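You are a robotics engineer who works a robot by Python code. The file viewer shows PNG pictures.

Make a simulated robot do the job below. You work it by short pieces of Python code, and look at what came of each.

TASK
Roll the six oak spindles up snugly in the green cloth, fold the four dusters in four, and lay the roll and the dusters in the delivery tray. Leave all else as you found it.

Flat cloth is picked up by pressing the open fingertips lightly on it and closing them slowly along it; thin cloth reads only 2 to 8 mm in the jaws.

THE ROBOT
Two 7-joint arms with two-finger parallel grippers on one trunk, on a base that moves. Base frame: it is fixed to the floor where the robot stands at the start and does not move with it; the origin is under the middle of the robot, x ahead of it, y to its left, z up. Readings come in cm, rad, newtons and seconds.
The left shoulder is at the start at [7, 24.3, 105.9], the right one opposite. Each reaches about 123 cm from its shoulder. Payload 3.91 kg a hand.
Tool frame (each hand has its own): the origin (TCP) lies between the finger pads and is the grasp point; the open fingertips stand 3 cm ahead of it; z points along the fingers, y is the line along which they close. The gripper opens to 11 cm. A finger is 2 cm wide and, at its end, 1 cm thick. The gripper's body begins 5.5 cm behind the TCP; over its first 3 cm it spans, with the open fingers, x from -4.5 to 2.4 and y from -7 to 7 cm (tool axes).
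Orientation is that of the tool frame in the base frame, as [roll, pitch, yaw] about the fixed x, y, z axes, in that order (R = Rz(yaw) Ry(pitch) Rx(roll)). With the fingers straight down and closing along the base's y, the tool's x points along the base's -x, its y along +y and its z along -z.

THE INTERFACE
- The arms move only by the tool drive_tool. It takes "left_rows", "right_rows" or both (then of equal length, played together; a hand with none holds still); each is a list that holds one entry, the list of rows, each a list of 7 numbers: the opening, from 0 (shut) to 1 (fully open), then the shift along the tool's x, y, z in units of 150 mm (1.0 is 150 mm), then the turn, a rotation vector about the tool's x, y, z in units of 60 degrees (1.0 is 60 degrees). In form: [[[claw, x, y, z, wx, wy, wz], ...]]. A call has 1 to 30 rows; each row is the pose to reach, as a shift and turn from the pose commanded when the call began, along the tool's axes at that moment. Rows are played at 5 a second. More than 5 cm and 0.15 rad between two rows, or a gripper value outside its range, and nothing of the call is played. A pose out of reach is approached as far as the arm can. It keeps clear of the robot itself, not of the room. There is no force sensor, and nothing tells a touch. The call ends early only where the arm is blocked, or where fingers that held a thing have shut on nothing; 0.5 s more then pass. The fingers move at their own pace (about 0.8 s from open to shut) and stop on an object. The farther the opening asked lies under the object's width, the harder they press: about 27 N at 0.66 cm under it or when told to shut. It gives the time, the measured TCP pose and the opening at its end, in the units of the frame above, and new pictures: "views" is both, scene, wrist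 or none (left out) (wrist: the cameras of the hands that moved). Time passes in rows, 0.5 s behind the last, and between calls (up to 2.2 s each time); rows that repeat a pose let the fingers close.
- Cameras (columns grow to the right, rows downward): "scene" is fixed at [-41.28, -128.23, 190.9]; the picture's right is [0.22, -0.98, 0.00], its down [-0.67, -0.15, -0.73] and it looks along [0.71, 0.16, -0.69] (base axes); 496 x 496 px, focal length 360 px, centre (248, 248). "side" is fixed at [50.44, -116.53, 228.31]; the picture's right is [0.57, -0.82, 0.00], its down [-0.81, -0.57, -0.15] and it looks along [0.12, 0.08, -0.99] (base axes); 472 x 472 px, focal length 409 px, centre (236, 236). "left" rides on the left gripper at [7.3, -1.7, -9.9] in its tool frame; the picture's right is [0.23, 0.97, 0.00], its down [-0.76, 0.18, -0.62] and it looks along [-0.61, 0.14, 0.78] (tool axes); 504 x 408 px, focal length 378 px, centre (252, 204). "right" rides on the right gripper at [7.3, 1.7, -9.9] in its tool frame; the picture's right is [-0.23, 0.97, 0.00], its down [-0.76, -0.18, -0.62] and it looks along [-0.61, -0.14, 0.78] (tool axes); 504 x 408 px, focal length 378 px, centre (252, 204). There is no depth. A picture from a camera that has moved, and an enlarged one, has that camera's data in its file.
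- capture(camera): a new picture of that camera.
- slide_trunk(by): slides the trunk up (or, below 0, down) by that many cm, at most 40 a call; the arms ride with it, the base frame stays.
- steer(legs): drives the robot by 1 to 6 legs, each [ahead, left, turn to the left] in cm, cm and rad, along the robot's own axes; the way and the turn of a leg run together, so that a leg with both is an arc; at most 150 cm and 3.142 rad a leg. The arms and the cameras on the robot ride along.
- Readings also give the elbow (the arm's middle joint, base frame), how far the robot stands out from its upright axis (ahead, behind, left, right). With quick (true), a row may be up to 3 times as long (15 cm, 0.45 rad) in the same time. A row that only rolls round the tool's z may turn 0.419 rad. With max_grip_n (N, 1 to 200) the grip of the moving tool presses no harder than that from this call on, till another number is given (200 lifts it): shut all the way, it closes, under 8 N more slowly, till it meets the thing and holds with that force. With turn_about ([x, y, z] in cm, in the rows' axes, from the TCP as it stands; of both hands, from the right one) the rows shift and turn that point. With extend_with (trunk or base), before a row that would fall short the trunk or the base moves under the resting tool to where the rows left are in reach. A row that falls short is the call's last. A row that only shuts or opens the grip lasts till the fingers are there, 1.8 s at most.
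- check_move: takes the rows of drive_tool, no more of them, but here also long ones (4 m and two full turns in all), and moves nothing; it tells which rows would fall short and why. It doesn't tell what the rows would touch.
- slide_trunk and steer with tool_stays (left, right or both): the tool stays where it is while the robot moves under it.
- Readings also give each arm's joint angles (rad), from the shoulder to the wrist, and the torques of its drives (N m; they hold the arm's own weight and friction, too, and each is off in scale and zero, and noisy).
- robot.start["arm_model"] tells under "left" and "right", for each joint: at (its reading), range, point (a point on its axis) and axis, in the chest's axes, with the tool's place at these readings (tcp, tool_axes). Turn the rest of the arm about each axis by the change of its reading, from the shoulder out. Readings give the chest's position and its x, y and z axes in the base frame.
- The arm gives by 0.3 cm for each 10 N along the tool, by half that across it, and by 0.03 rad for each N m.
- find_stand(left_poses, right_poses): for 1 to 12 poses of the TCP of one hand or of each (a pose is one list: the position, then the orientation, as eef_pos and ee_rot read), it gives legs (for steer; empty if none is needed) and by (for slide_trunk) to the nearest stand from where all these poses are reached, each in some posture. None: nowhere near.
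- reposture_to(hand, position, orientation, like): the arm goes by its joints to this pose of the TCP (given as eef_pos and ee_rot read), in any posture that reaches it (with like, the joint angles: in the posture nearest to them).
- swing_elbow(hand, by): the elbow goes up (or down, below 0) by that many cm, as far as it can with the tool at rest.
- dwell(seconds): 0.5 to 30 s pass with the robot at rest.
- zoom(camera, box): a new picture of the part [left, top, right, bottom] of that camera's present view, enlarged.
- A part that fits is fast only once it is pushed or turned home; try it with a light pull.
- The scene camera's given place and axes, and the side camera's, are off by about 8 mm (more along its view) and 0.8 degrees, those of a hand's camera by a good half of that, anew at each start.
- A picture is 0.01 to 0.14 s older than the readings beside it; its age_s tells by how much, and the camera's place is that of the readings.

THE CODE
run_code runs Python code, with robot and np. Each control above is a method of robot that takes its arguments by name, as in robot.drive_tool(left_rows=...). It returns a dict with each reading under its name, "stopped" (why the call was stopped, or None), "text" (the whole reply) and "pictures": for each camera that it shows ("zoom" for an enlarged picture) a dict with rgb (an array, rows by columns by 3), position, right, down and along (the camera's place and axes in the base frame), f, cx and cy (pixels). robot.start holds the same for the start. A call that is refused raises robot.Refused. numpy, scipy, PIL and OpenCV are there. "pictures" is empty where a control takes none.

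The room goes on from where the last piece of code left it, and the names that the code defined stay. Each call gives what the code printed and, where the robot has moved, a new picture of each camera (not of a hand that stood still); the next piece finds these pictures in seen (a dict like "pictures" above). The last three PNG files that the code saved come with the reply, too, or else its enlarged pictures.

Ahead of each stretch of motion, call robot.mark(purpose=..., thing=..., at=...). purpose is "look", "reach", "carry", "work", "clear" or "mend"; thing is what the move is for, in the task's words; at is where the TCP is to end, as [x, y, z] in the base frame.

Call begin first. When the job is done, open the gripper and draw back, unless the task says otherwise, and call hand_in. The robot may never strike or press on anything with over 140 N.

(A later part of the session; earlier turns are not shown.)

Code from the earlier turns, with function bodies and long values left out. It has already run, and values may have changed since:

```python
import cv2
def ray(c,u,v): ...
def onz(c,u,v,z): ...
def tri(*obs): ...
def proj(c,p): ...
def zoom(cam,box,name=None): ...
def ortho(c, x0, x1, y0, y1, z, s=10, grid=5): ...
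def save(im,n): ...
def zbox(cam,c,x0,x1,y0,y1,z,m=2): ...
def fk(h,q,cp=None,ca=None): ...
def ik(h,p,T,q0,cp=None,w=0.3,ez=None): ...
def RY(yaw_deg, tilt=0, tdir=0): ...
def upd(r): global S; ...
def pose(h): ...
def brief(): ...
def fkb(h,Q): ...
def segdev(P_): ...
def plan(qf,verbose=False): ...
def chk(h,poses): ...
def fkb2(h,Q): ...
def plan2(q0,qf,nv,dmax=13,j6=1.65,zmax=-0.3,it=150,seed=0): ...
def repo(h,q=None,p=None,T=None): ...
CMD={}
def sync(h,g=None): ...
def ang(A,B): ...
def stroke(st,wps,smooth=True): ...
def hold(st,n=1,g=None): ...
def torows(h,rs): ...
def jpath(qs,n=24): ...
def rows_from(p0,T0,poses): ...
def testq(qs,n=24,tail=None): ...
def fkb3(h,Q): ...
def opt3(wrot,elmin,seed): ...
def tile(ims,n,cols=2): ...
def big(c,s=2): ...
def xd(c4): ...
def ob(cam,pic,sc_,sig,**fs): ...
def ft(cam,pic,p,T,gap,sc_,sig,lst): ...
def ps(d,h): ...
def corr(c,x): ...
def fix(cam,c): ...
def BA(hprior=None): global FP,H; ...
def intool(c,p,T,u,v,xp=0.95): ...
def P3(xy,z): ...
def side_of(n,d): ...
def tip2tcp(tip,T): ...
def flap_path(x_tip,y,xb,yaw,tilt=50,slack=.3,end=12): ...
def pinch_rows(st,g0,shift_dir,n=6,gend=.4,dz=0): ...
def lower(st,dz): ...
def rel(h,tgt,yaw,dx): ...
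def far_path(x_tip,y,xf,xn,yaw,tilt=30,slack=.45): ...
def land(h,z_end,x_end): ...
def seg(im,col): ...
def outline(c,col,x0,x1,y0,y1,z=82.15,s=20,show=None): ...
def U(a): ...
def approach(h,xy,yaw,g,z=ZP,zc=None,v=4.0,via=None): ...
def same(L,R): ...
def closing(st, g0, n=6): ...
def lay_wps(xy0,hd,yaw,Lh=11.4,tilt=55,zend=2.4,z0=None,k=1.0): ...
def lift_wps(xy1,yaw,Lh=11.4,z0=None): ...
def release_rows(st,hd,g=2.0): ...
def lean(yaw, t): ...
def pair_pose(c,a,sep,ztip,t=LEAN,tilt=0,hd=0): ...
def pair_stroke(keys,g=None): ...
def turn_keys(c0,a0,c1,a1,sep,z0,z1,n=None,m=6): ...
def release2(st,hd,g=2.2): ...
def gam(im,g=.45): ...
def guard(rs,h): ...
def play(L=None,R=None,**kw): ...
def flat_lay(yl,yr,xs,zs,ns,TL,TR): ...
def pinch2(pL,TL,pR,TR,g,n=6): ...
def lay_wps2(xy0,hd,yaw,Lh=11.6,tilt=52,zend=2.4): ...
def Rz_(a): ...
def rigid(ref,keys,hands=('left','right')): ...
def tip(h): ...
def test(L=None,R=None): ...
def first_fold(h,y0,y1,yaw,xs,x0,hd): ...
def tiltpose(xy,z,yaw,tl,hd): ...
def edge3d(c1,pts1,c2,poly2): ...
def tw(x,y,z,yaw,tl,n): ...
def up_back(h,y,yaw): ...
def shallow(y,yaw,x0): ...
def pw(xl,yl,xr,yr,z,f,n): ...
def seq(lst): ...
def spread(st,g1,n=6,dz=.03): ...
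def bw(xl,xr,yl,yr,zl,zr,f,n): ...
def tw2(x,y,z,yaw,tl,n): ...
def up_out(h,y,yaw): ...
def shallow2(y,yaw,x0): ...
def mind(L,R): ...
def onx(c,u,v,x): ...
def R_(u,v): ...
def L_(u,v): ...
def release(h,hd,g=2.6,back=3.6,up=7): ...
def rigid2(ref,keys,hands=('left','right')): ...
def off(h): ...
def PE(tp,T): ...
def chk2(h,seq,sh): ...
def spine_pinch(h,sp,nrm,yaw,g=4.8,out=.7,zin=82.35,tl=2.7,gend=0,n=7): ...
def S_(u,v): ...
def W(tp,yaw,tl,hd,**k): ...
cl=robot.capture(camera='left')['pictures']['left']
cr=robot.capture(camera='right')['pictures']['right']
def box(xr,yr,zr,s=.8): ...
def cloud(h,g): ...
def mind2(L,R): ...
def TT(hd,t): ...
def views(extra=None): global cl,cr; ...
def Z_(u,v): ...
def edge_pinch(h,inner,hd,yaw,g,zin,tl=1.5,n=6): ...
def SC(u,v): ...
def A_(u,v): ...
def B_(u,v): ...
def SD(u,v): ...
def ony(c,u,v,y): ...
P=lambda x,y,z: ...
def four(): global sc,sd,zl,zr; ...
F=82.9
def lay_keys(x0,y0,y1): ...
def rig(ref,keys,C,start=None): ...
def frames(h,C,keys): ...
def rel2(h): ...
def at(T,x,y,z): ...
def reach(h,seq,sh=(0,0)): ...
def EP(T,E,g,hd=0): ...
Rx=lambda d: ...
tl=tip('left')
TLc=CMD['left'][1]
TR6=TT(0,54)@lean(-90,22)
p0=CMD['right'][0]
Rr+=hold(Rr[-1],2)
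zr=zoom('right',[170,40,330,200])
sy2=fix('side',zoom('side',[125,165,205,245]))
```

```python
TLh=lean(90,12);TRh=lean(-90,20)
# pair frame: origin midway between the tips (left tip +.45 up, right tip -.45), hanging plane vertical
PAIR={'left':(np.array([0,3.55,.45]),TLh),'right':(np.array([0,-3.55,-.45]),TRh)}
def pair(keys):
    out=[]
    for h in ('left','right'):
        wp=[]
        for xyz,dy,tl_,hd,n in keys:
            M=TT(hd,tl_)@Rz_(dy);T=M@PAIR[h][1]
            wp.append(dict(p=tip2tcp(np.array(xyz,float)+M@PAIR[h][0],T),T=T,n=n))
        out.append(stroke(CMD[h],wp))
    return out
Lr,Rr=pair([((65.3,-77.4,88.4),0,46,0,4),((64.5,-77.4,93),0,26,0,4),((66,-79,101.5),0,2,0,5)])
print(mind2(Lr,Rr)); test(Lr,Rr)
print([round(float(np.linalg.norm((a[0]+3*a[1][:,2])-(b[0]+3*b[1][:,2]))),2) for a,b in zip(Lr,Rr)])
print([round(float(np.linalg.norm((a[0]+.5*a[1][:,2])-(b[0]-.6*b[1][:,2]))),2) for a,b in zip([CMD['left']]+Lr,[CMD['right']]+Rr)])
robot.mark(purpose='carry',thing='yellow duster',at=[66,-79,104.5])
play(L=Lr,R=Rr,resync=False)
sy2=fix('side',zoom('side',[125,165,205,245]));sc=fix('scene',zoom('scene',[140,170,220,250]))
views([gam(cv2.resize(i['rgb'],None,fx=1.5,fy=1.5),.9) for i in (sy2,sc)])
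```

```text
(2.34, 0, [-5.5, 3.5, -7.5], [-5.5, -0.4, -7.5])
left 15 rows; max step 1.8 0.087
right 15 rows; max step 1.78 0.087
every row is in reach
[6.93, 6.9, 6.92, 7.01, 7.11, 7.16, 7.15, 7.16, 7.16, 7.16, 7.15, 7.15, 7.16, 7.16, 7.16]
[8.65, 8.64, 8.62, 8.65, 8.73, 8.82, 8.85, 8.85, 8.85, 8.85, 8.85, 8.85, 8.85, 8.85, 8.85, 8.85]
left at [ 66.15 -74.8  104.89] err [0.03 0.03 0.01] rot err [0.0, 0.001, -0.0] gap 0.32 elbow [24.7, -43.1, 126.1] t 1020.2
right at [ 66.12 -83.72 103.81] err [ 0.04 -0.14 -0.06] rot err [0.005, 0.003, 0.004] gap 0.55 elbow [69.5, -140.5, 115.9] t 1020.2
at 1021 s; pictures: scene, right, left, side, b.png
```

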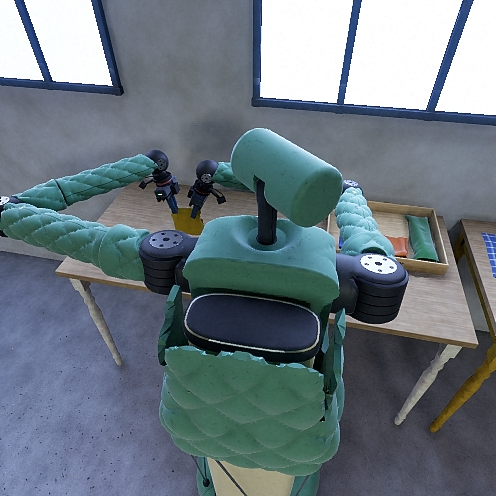

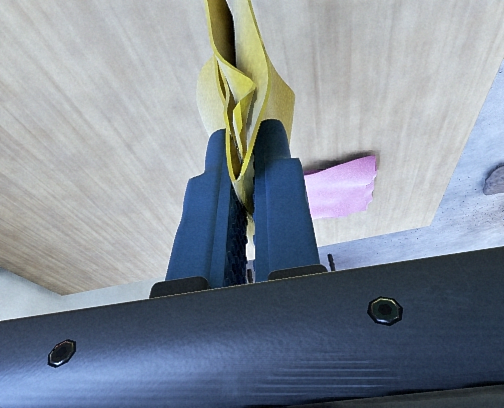

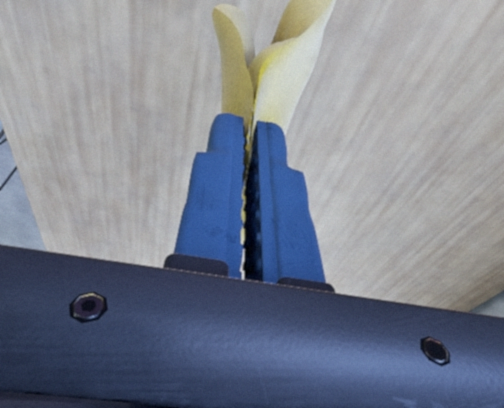

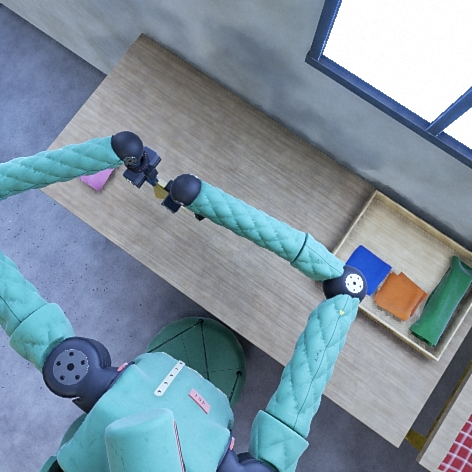

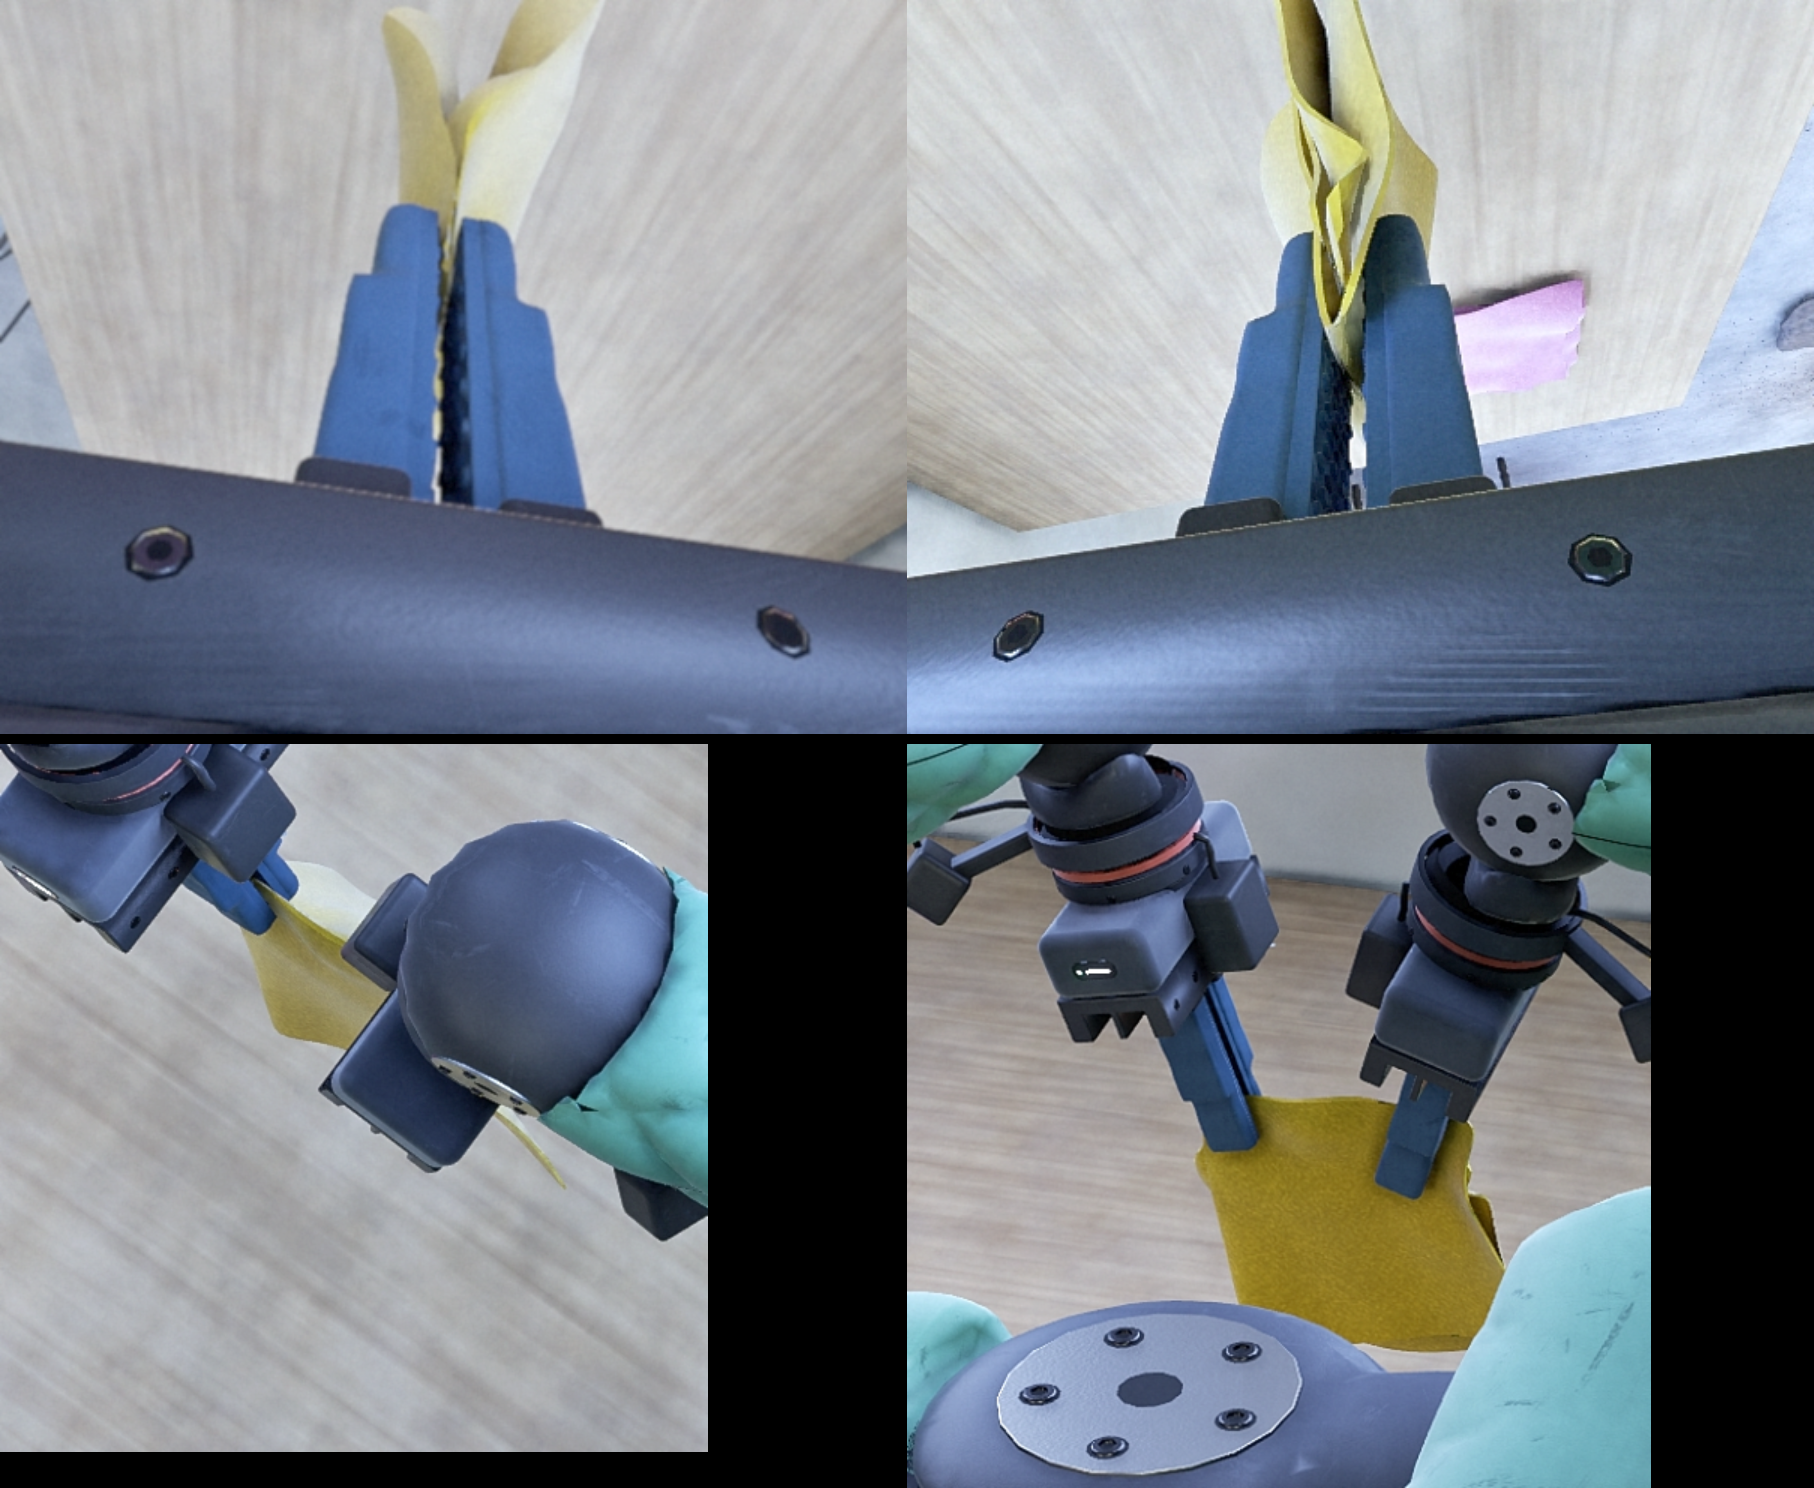

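```python
Lr,Rr=pair([((69,-85,102),0,1,180,2.5),((88,-125,102.3),0,8,180,11),((102,-157,102),0,18,180,9),((105.3,-161.9,99.5),0,20,180,3),((105.6,-161.9,F+14),0,20,180,2)])
print(mind2(Lr,Rr)); test(Lr,Rr)
```

```text
(2.39, 0, [-5.5, 3.5, -7.5], [-5.5, -3.5, -7.5])
left 30 rows; max step 3.94 0.019
right 30 rows; max step 3.94 0.019
every row is in reach
at 1021 s; pictures: scene, side
```

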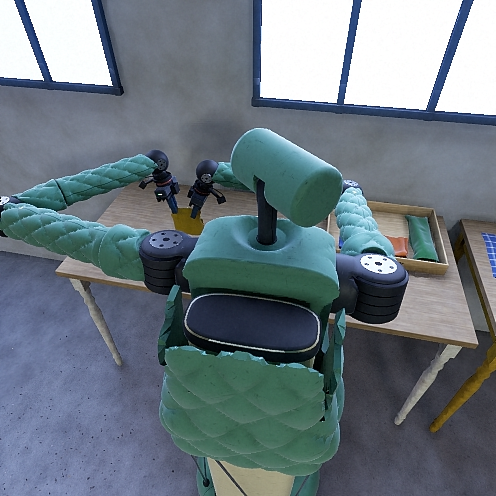

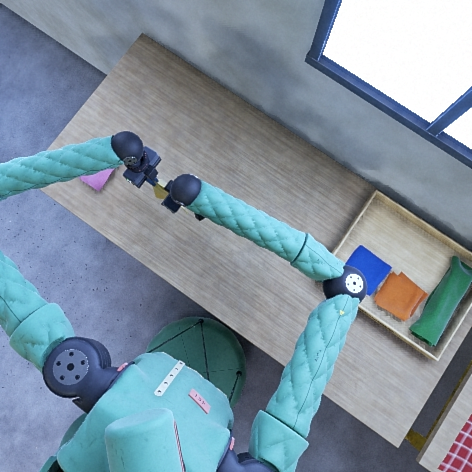

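```python
Lr,Rr=pair([((69,-85,102),0,1,180,2.5),((88,-125,102.3),0,8,180,11),((102,-156,102),0,18,180,9),((104.8,-161.0,99.5),0,20,180,3),((105.0,-161.2,F+14.8),0,20,180,1.5)])
robot.mark(purpose='carry',thing='yellow duster',at=[104,-161.2,100.5])
play(L=Lr,R=Rr,resync=False)
sd=fix('side',zoom('side',[380,200,472,292]))
sc=fix('scene',zoom('scene',[355,170,425,240]))
views([gam(cv2.resize(i['rgb'],None,fx=1.5,fy=1.5),.8) for i in (sd,sc)])
```

```text
left at [ 104.   -157.24  100.84] err [ 0.16 -0.21 -0.04] rot err [0.002, 0.001, 0.001] gap 0.32 elbow [67.1, -112.0, 122.4] t 1027.7
right at [ 104.51 -165.74   99.51] err [ 0.32  0.04 -0.42] rot err [0.005, 0.003, -0.001] gap 0.55 elbow [49.5, -187.2, 118.3] t 1027.7
at 1028 s; pictures: scene, right, left, side, b.png
```

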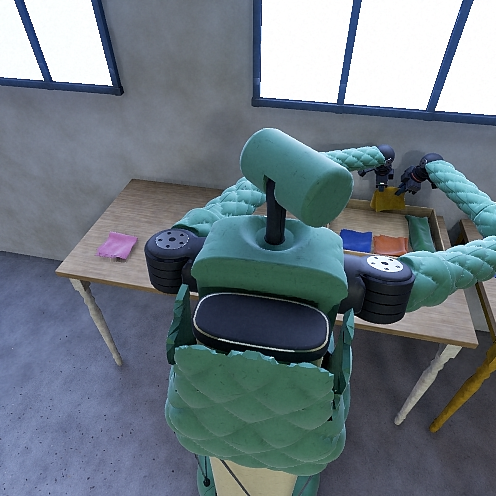

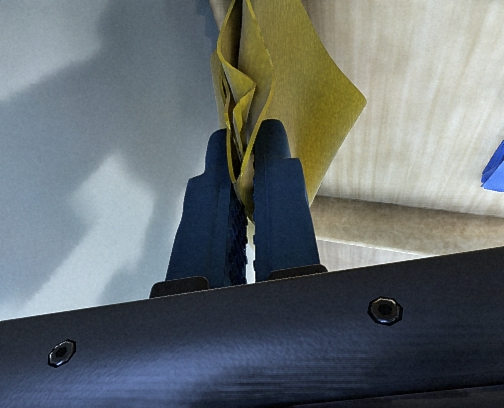

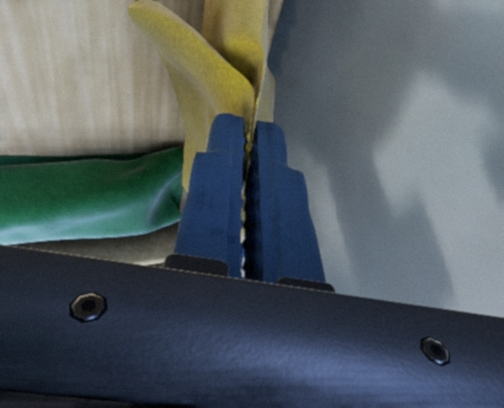

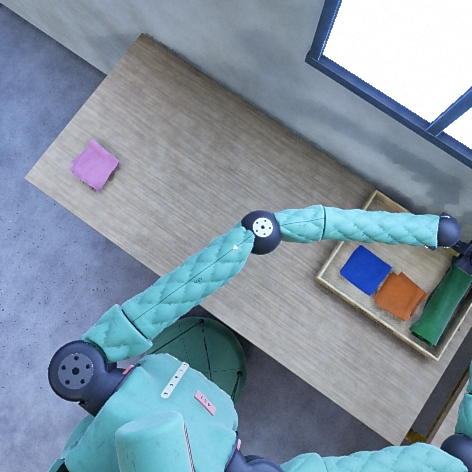

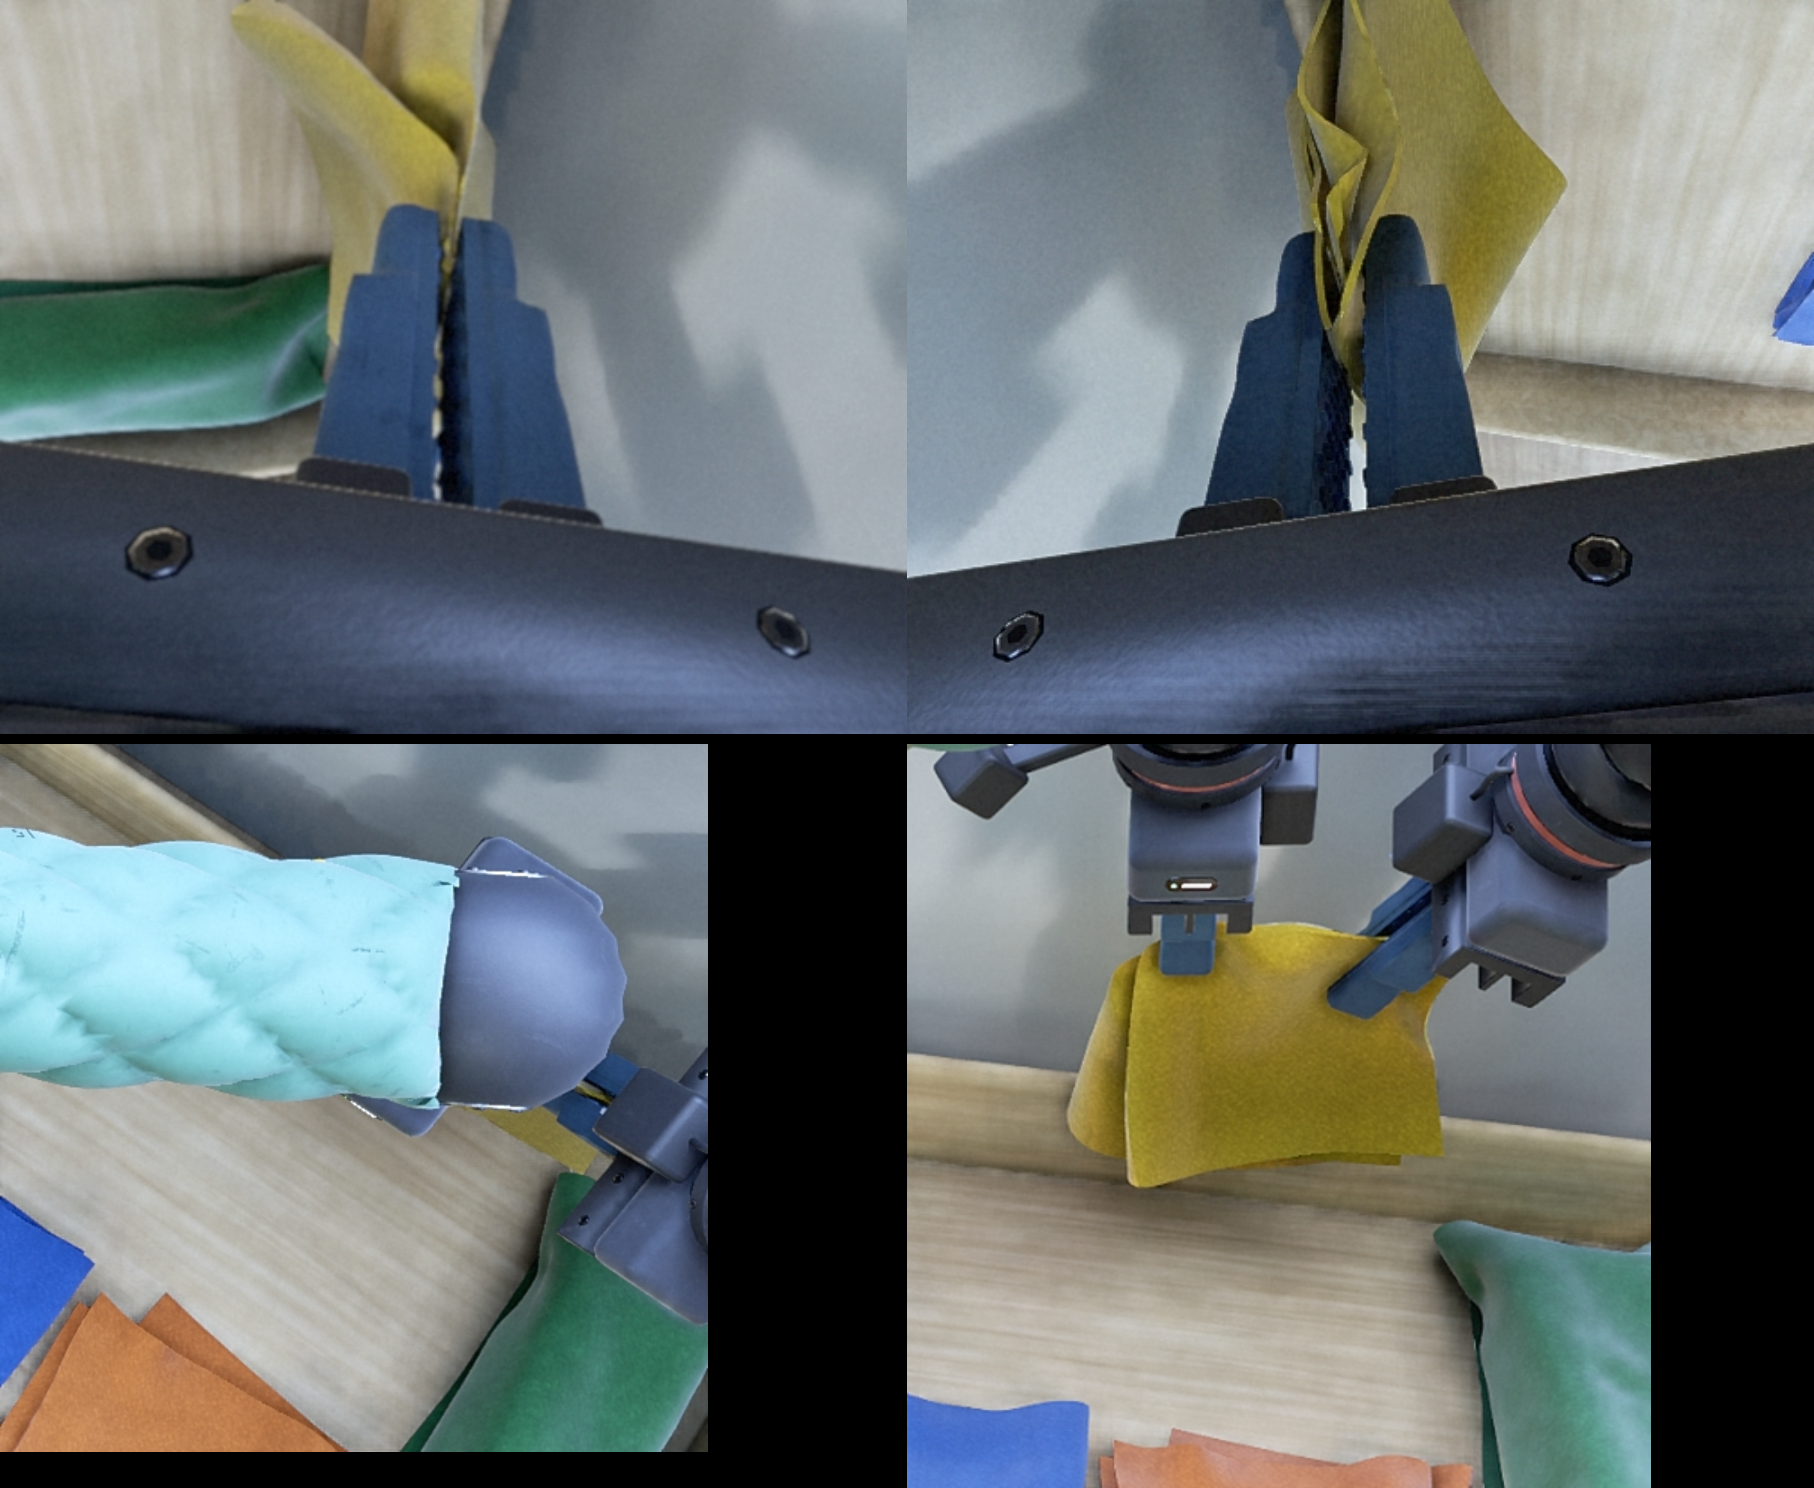

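```python
Sx=lambda u,v:((u-907)/1.5,(v-744)/1.5)
print('near crease end',tri((cl,*L_(238,12)),(cr,*R_(1566,180))),tri((cl,*L_(238,12)),(sc,*Sx(1135,1185))))
print('near open corner',tri((cl,*L_(330,342)),(sc,*Sx(1444,1156))),tri((sd,585/1.5,(1171-744)/1.5),(cl,*L_(330,342))))
for x in (106,107,108): print(x,'far crease',onx(sc,*Sx(1070,1130),x).round(1),onx(sc,*Sx(1100,1153),x).round(1),'other corner',onx(sc,*Sx(1400,1163),x).round(1))
print(tip('left'),tip('right'))
```

```text
near crease end (array([ 101.92, -158.  ,   87.46]), [0.16, 0.16]) (array([ 101.72, -157.84,   88.19]), [0.17, 0.17])
near open corner (array([ 105.15, -170.89,   89.3 ]), [0.01, 0.01]) (array([ 105.35, -170.66,   89.64]), [0.29, 0.29])
106 far crease [ 106.  -155.5   87.8] [ 106.  -157.    86.7] other corner [ 106.  -169.5   88.1]
107 far crease [ 107.  -155.7   87.1] [ 107.  -157.2   86. ] other corner [ 107.  -169.8   87.4]
108 far crease [ 108.  -155.9   86.4] [ 108.  -157.4   85.3] other corner [ 108.  -170.    86.7]
[ 104.85 -157.65   98.12] [ 105.15 -164.75   97.28]
at 1028 s; pictures: none, as the robot has not moved
```

```python
PAIR={'left':(np.array([0,3.7,.2]),TLh),'right':(np.array([-.15,-3.7,-.2]),TRh)}
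Lr,Rr=pair([((106.0,-161.2,F+11.8),0,22,180,4)])
print(mind2(Lr,Rr))
robot.mark(purpose='carry',thing='yellow duster',at=[104.9,-161.2,97.5])
play(L=Lr,R=Rr,resync=False)
sd=fix('side',zoom('side',[380,200,472,292]))
sc=fix('scene',zoom('scene',[355,170,425,240]))
views([gam(cv2.resize(i['rgb'],None,fx=1.5,fy=1.5),.8) for i in (sd,sc)])
```

```text
(2.41, 0, [-5.5, 2.7, -7.5], [-5.5, -2.7, -7.5])
left at [ 104.99 -157.13   97.5 ] err [ 0.16 -0.25 -0.11] rot err [0.005, 0.002, -0.001] gap 0.32 elbow [66.7, -112.8, 120.5] t 1029.8
right at [ 105.19 -165.89   96.63] err [ 0.31  0.04 -0.44] rot err [0.002, 0.005, 0.006] gap 0.55 elbow [49.6, -186.8, 116.9] t 1029.8
at 1030 s; pictures: scene, right, left, side, b.png
```

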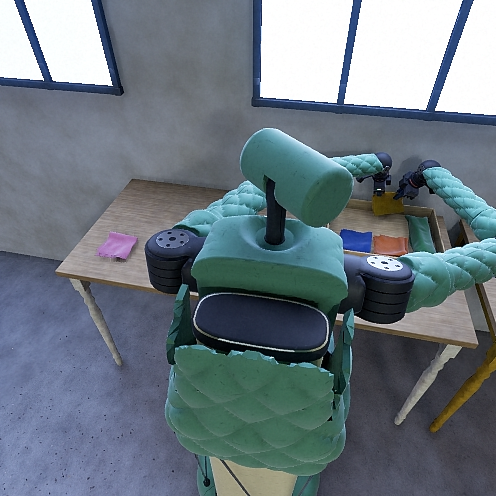

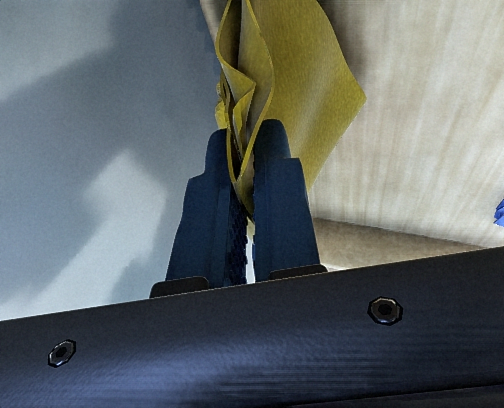

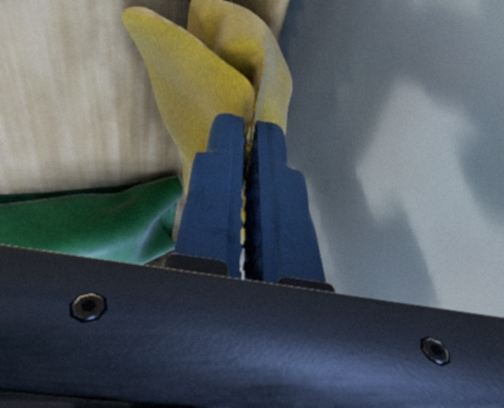

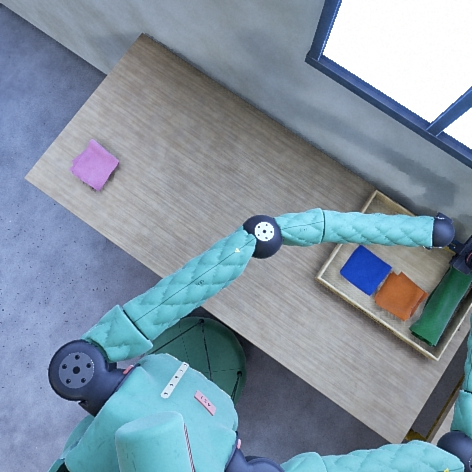

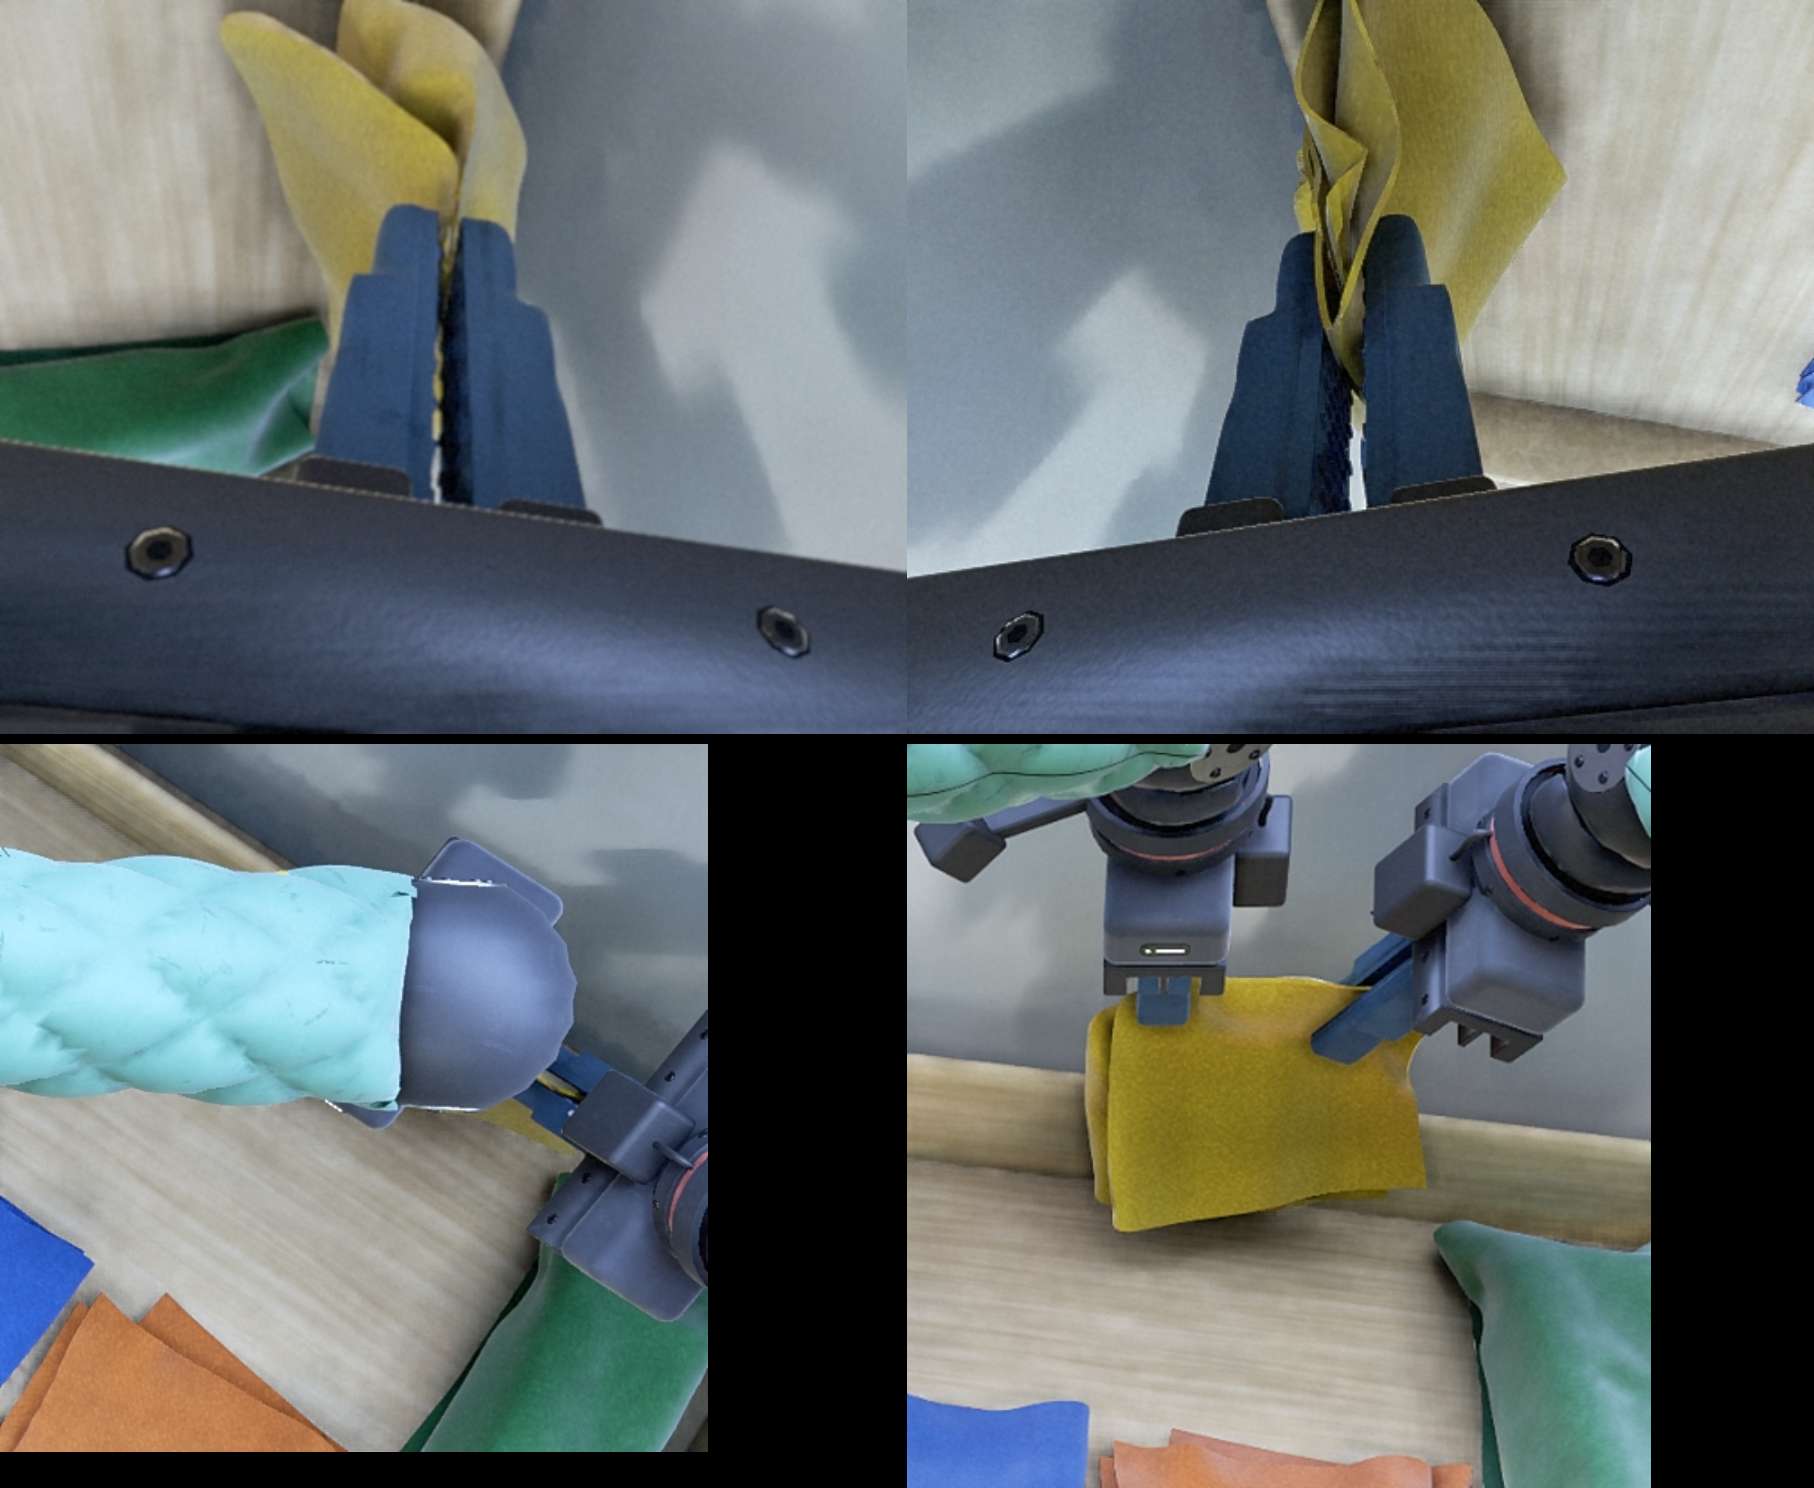

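```python
print('near crease end',tri((cl,*L_(222,25)),(cr,*R_(1564,178))),tri((cl,*L_(222,25)),(sc,*Sx(1117,1229))))
print('far crease end',tri((cl,*L_(340,20)),(sc,*Sx(1100,1200))))
for x in (106,107,108): print(x,'near open',onx(sc,*Sx(1426,1188),x).round(1),'other corner',onx(sc,*Sx(1386,1196),x).round(1))
for h in CMD:
    p,T=pose(h);print(h,(p+3*T[:,2]).round(2))
```

```text
near crease end (array([ 102.97, -158.12,   84.33]), [0.25, 0.25]) (array([ 102.65, -157.88,   85.07]), [0.12, 0.12])
far crease end (array([ 106.11, -157.71,   84.15]), [0.11, 0.11])
106 near open [ 106.  -170.9   86.9] other corner [ 106.  -169.4   86.2]
107 near open [ 107.  -171.2   86.2] other corner [ 107.  -169.7   85.5]
108 near open [ 108.  -171.5   85.5] other corner [ 108.  -169.9   84.8]
left [ 106.08 -157.74   94.77]
right [ 106.23 -164.85   94.01]
at 1030 s; pictures: none, as the robot has not moved
```

```python
OFF={'left':np.array([.16,-.25,-.11]),'right':np.array([.31,.04,-.44])}
PAIR={'left':(np.array([0,3.57,.38]),TLh),'right':(np.array([0,-3.57,-.38]),TRh)}
def pair2(keys):
    out=[]
    for h in ('left','right'):
        wp=[]
        for xyz,roll,dy,tl_,hd,n in keys:
            M=Rx(roll)@TT(hd,tl_)@Rz_(dy);T=M@PAIR[h][1]
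            wp.append(dict(p=tip2tcp(np.array(xyz,float)+M@PAIR[h][0],T)-OFF[h],T=T,n=n))
        out.append(stroke(CMD[h],wp))
    return out
Lr,Rr=pair2([((106.0,-161.2,F+9.4),3.5,0,23,180,2.5),((102.8,-161.2,F+9.0),6,0,25,180,2.5),((100.2,-161.2,F+8.6),7,0,27,180,2),((98.2,-161.2,F+7.8),7,0,29,180,1.6),((96.9,-161.2,F+6.5),6,0,30,180,1.6),((96.4,-161.2,F+4.8),3,0,31,180,1.6)])
print(mind2(Lr,Rr))
robot.mark(purpose='carry',thing='yellow duster',at=[94.9,-161.2,90.2])
play(L=Lr,R=Rr,resync=False)
sd=fix('side',zoom('side',[370,210,470,310]))
sc=fix('scene',zoom('scene',[355,185,425,255]))
views([gam(cv2.resize(i['rgb'],None,fx=1.5,fy=1.5),.8) for i in (sd,sc)])
```

```text
(2.61, 8, [-5.5, -3.5, -7.5], [-5.5, 3.5, -7.5])
left at [  94.61 -156.81   90.83] err [ 0.08  0.1  -0.04] rot err [0.006, 0.004, -0.002] gap 0.32 elbow [68.0, -107.0, 119.1] t 1034.5
right at [  95.12 -165.88   89.63] err [ 0.29  0.06 -0.36] rot err [0.008, 0.006, 0.007] gap 0.55 elbow [40.0, -192.4, 115.5] t 1034.5
at 1035 s; pictures: scene, right, left, side, b.png
```

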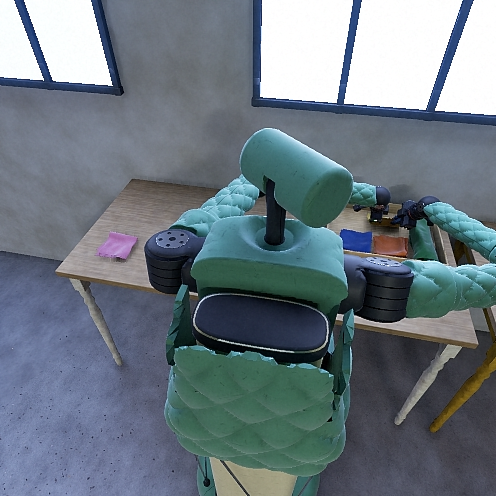

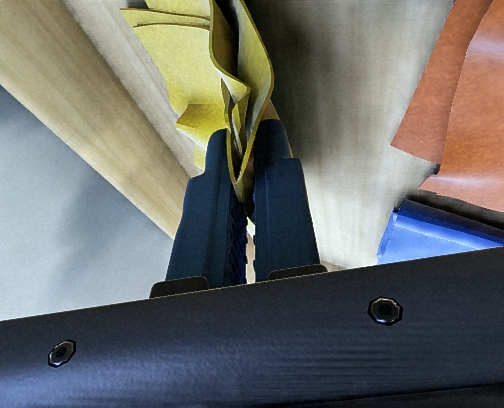

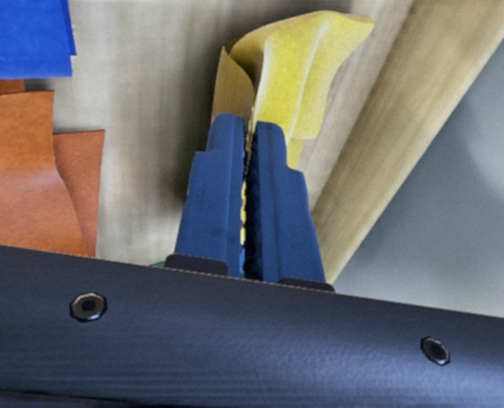

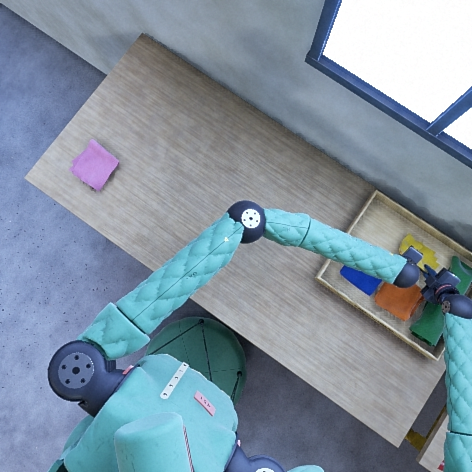

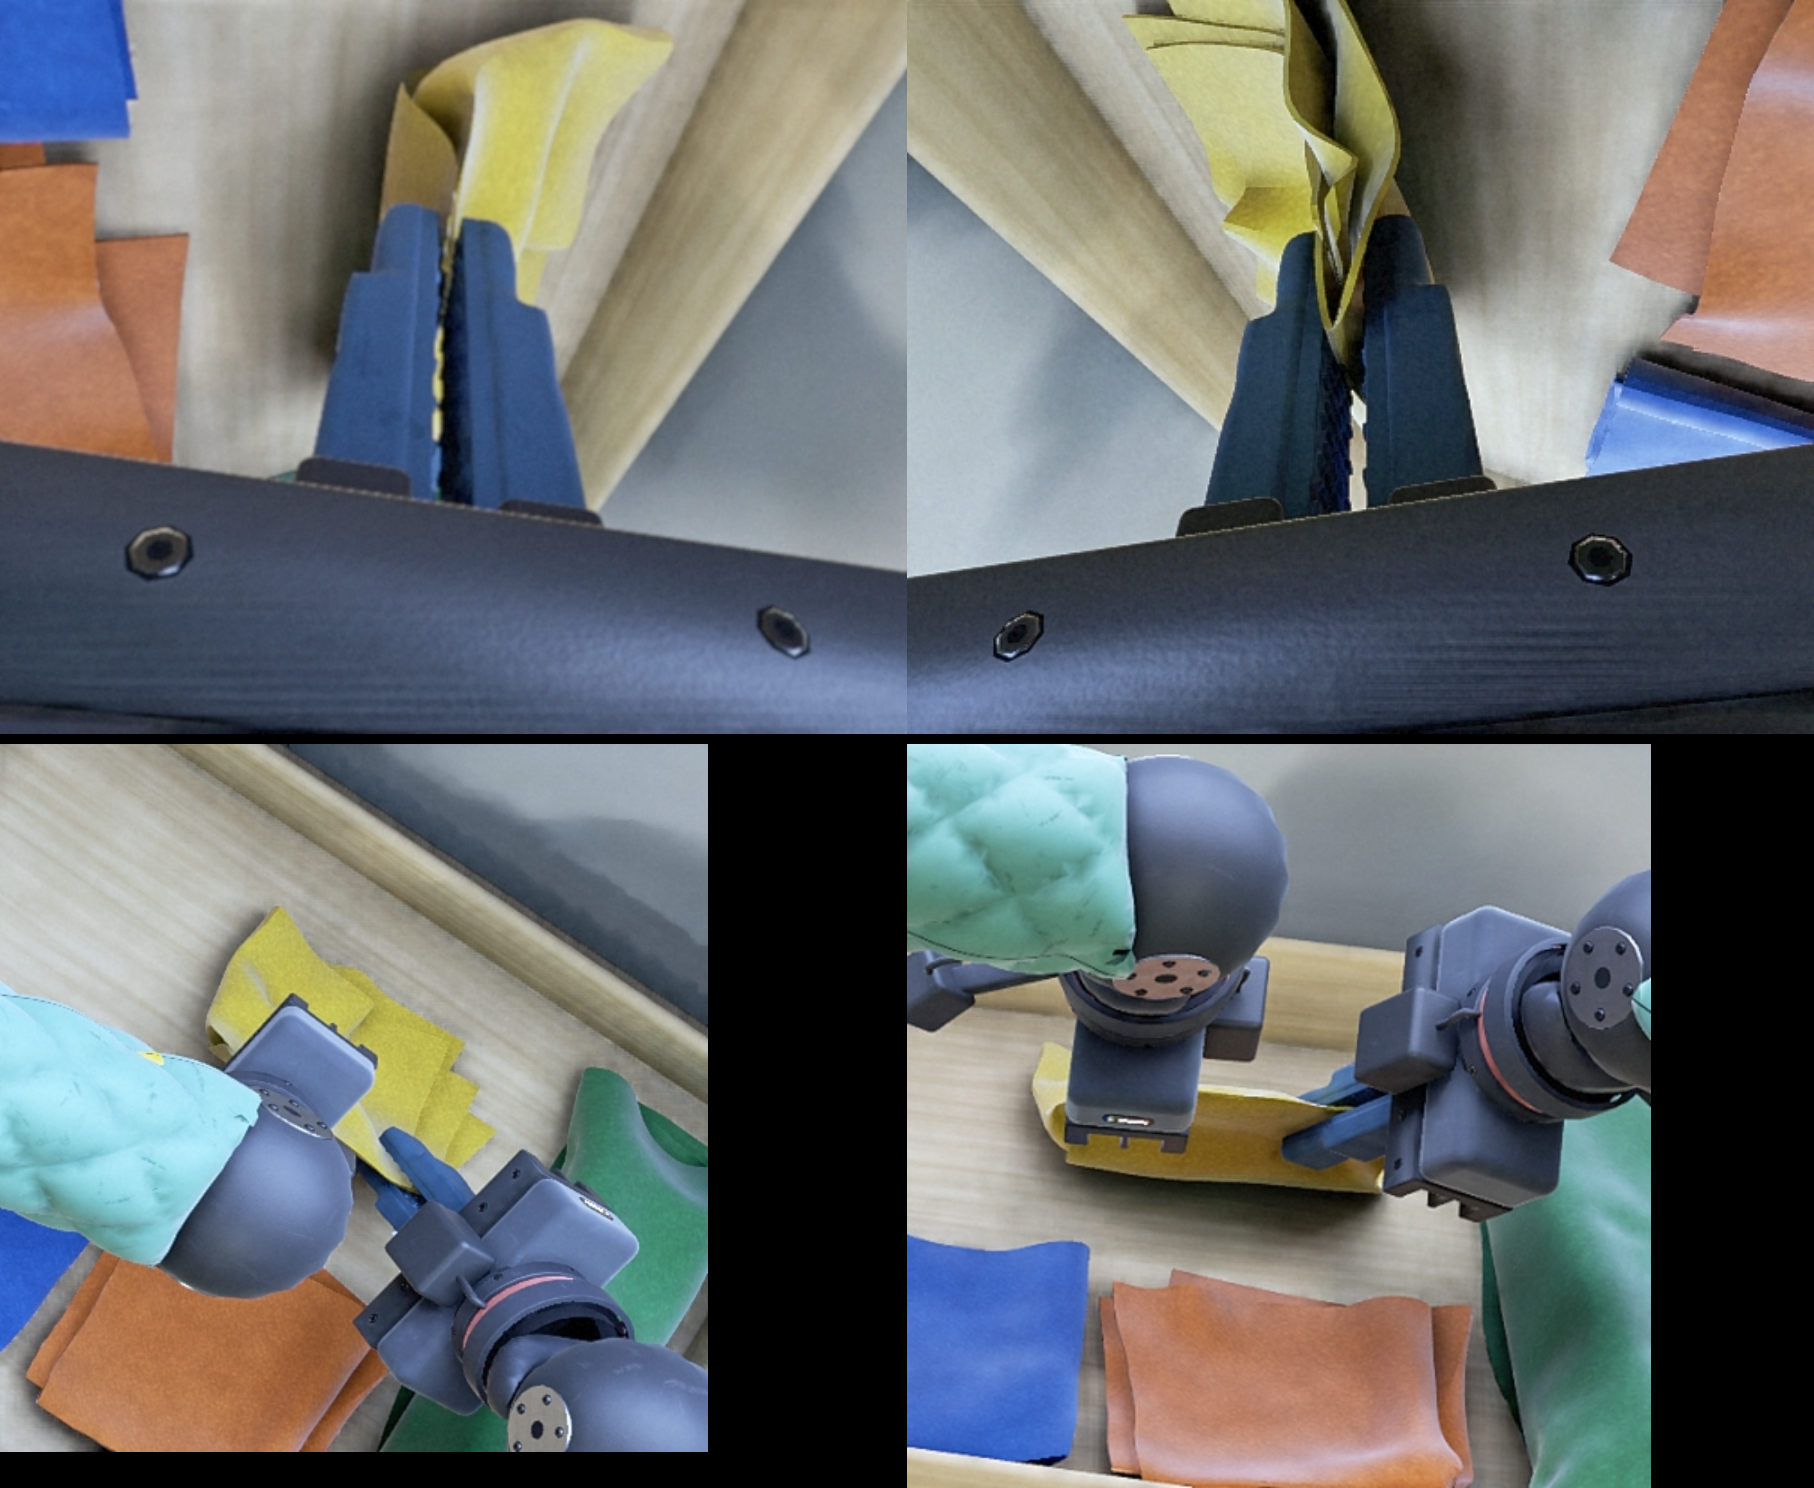

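```python
zl=zoom('left',[190,0,390,180]);zr=zoom('right',[100,0,290,190])
sd=fix('side',zoom('side',[390,222,450,282]))
tile([gam(cv2.resize(zl['rgb'],None,fx=1.7,fy=1.7),1.2),gam(cv2.resize(zr['rgb'],None,fx=1.6,fy=1.6),1.0),gam(ortho(sd,93,111,-174,-151,83.6,s=36,grid=2),1.1),gam(ortho(cl,93,111,-174,-151,83.6,s=36,grid=2),1.1)],'a.png')
```

```text
at 1035 s; pictures: a.png
```

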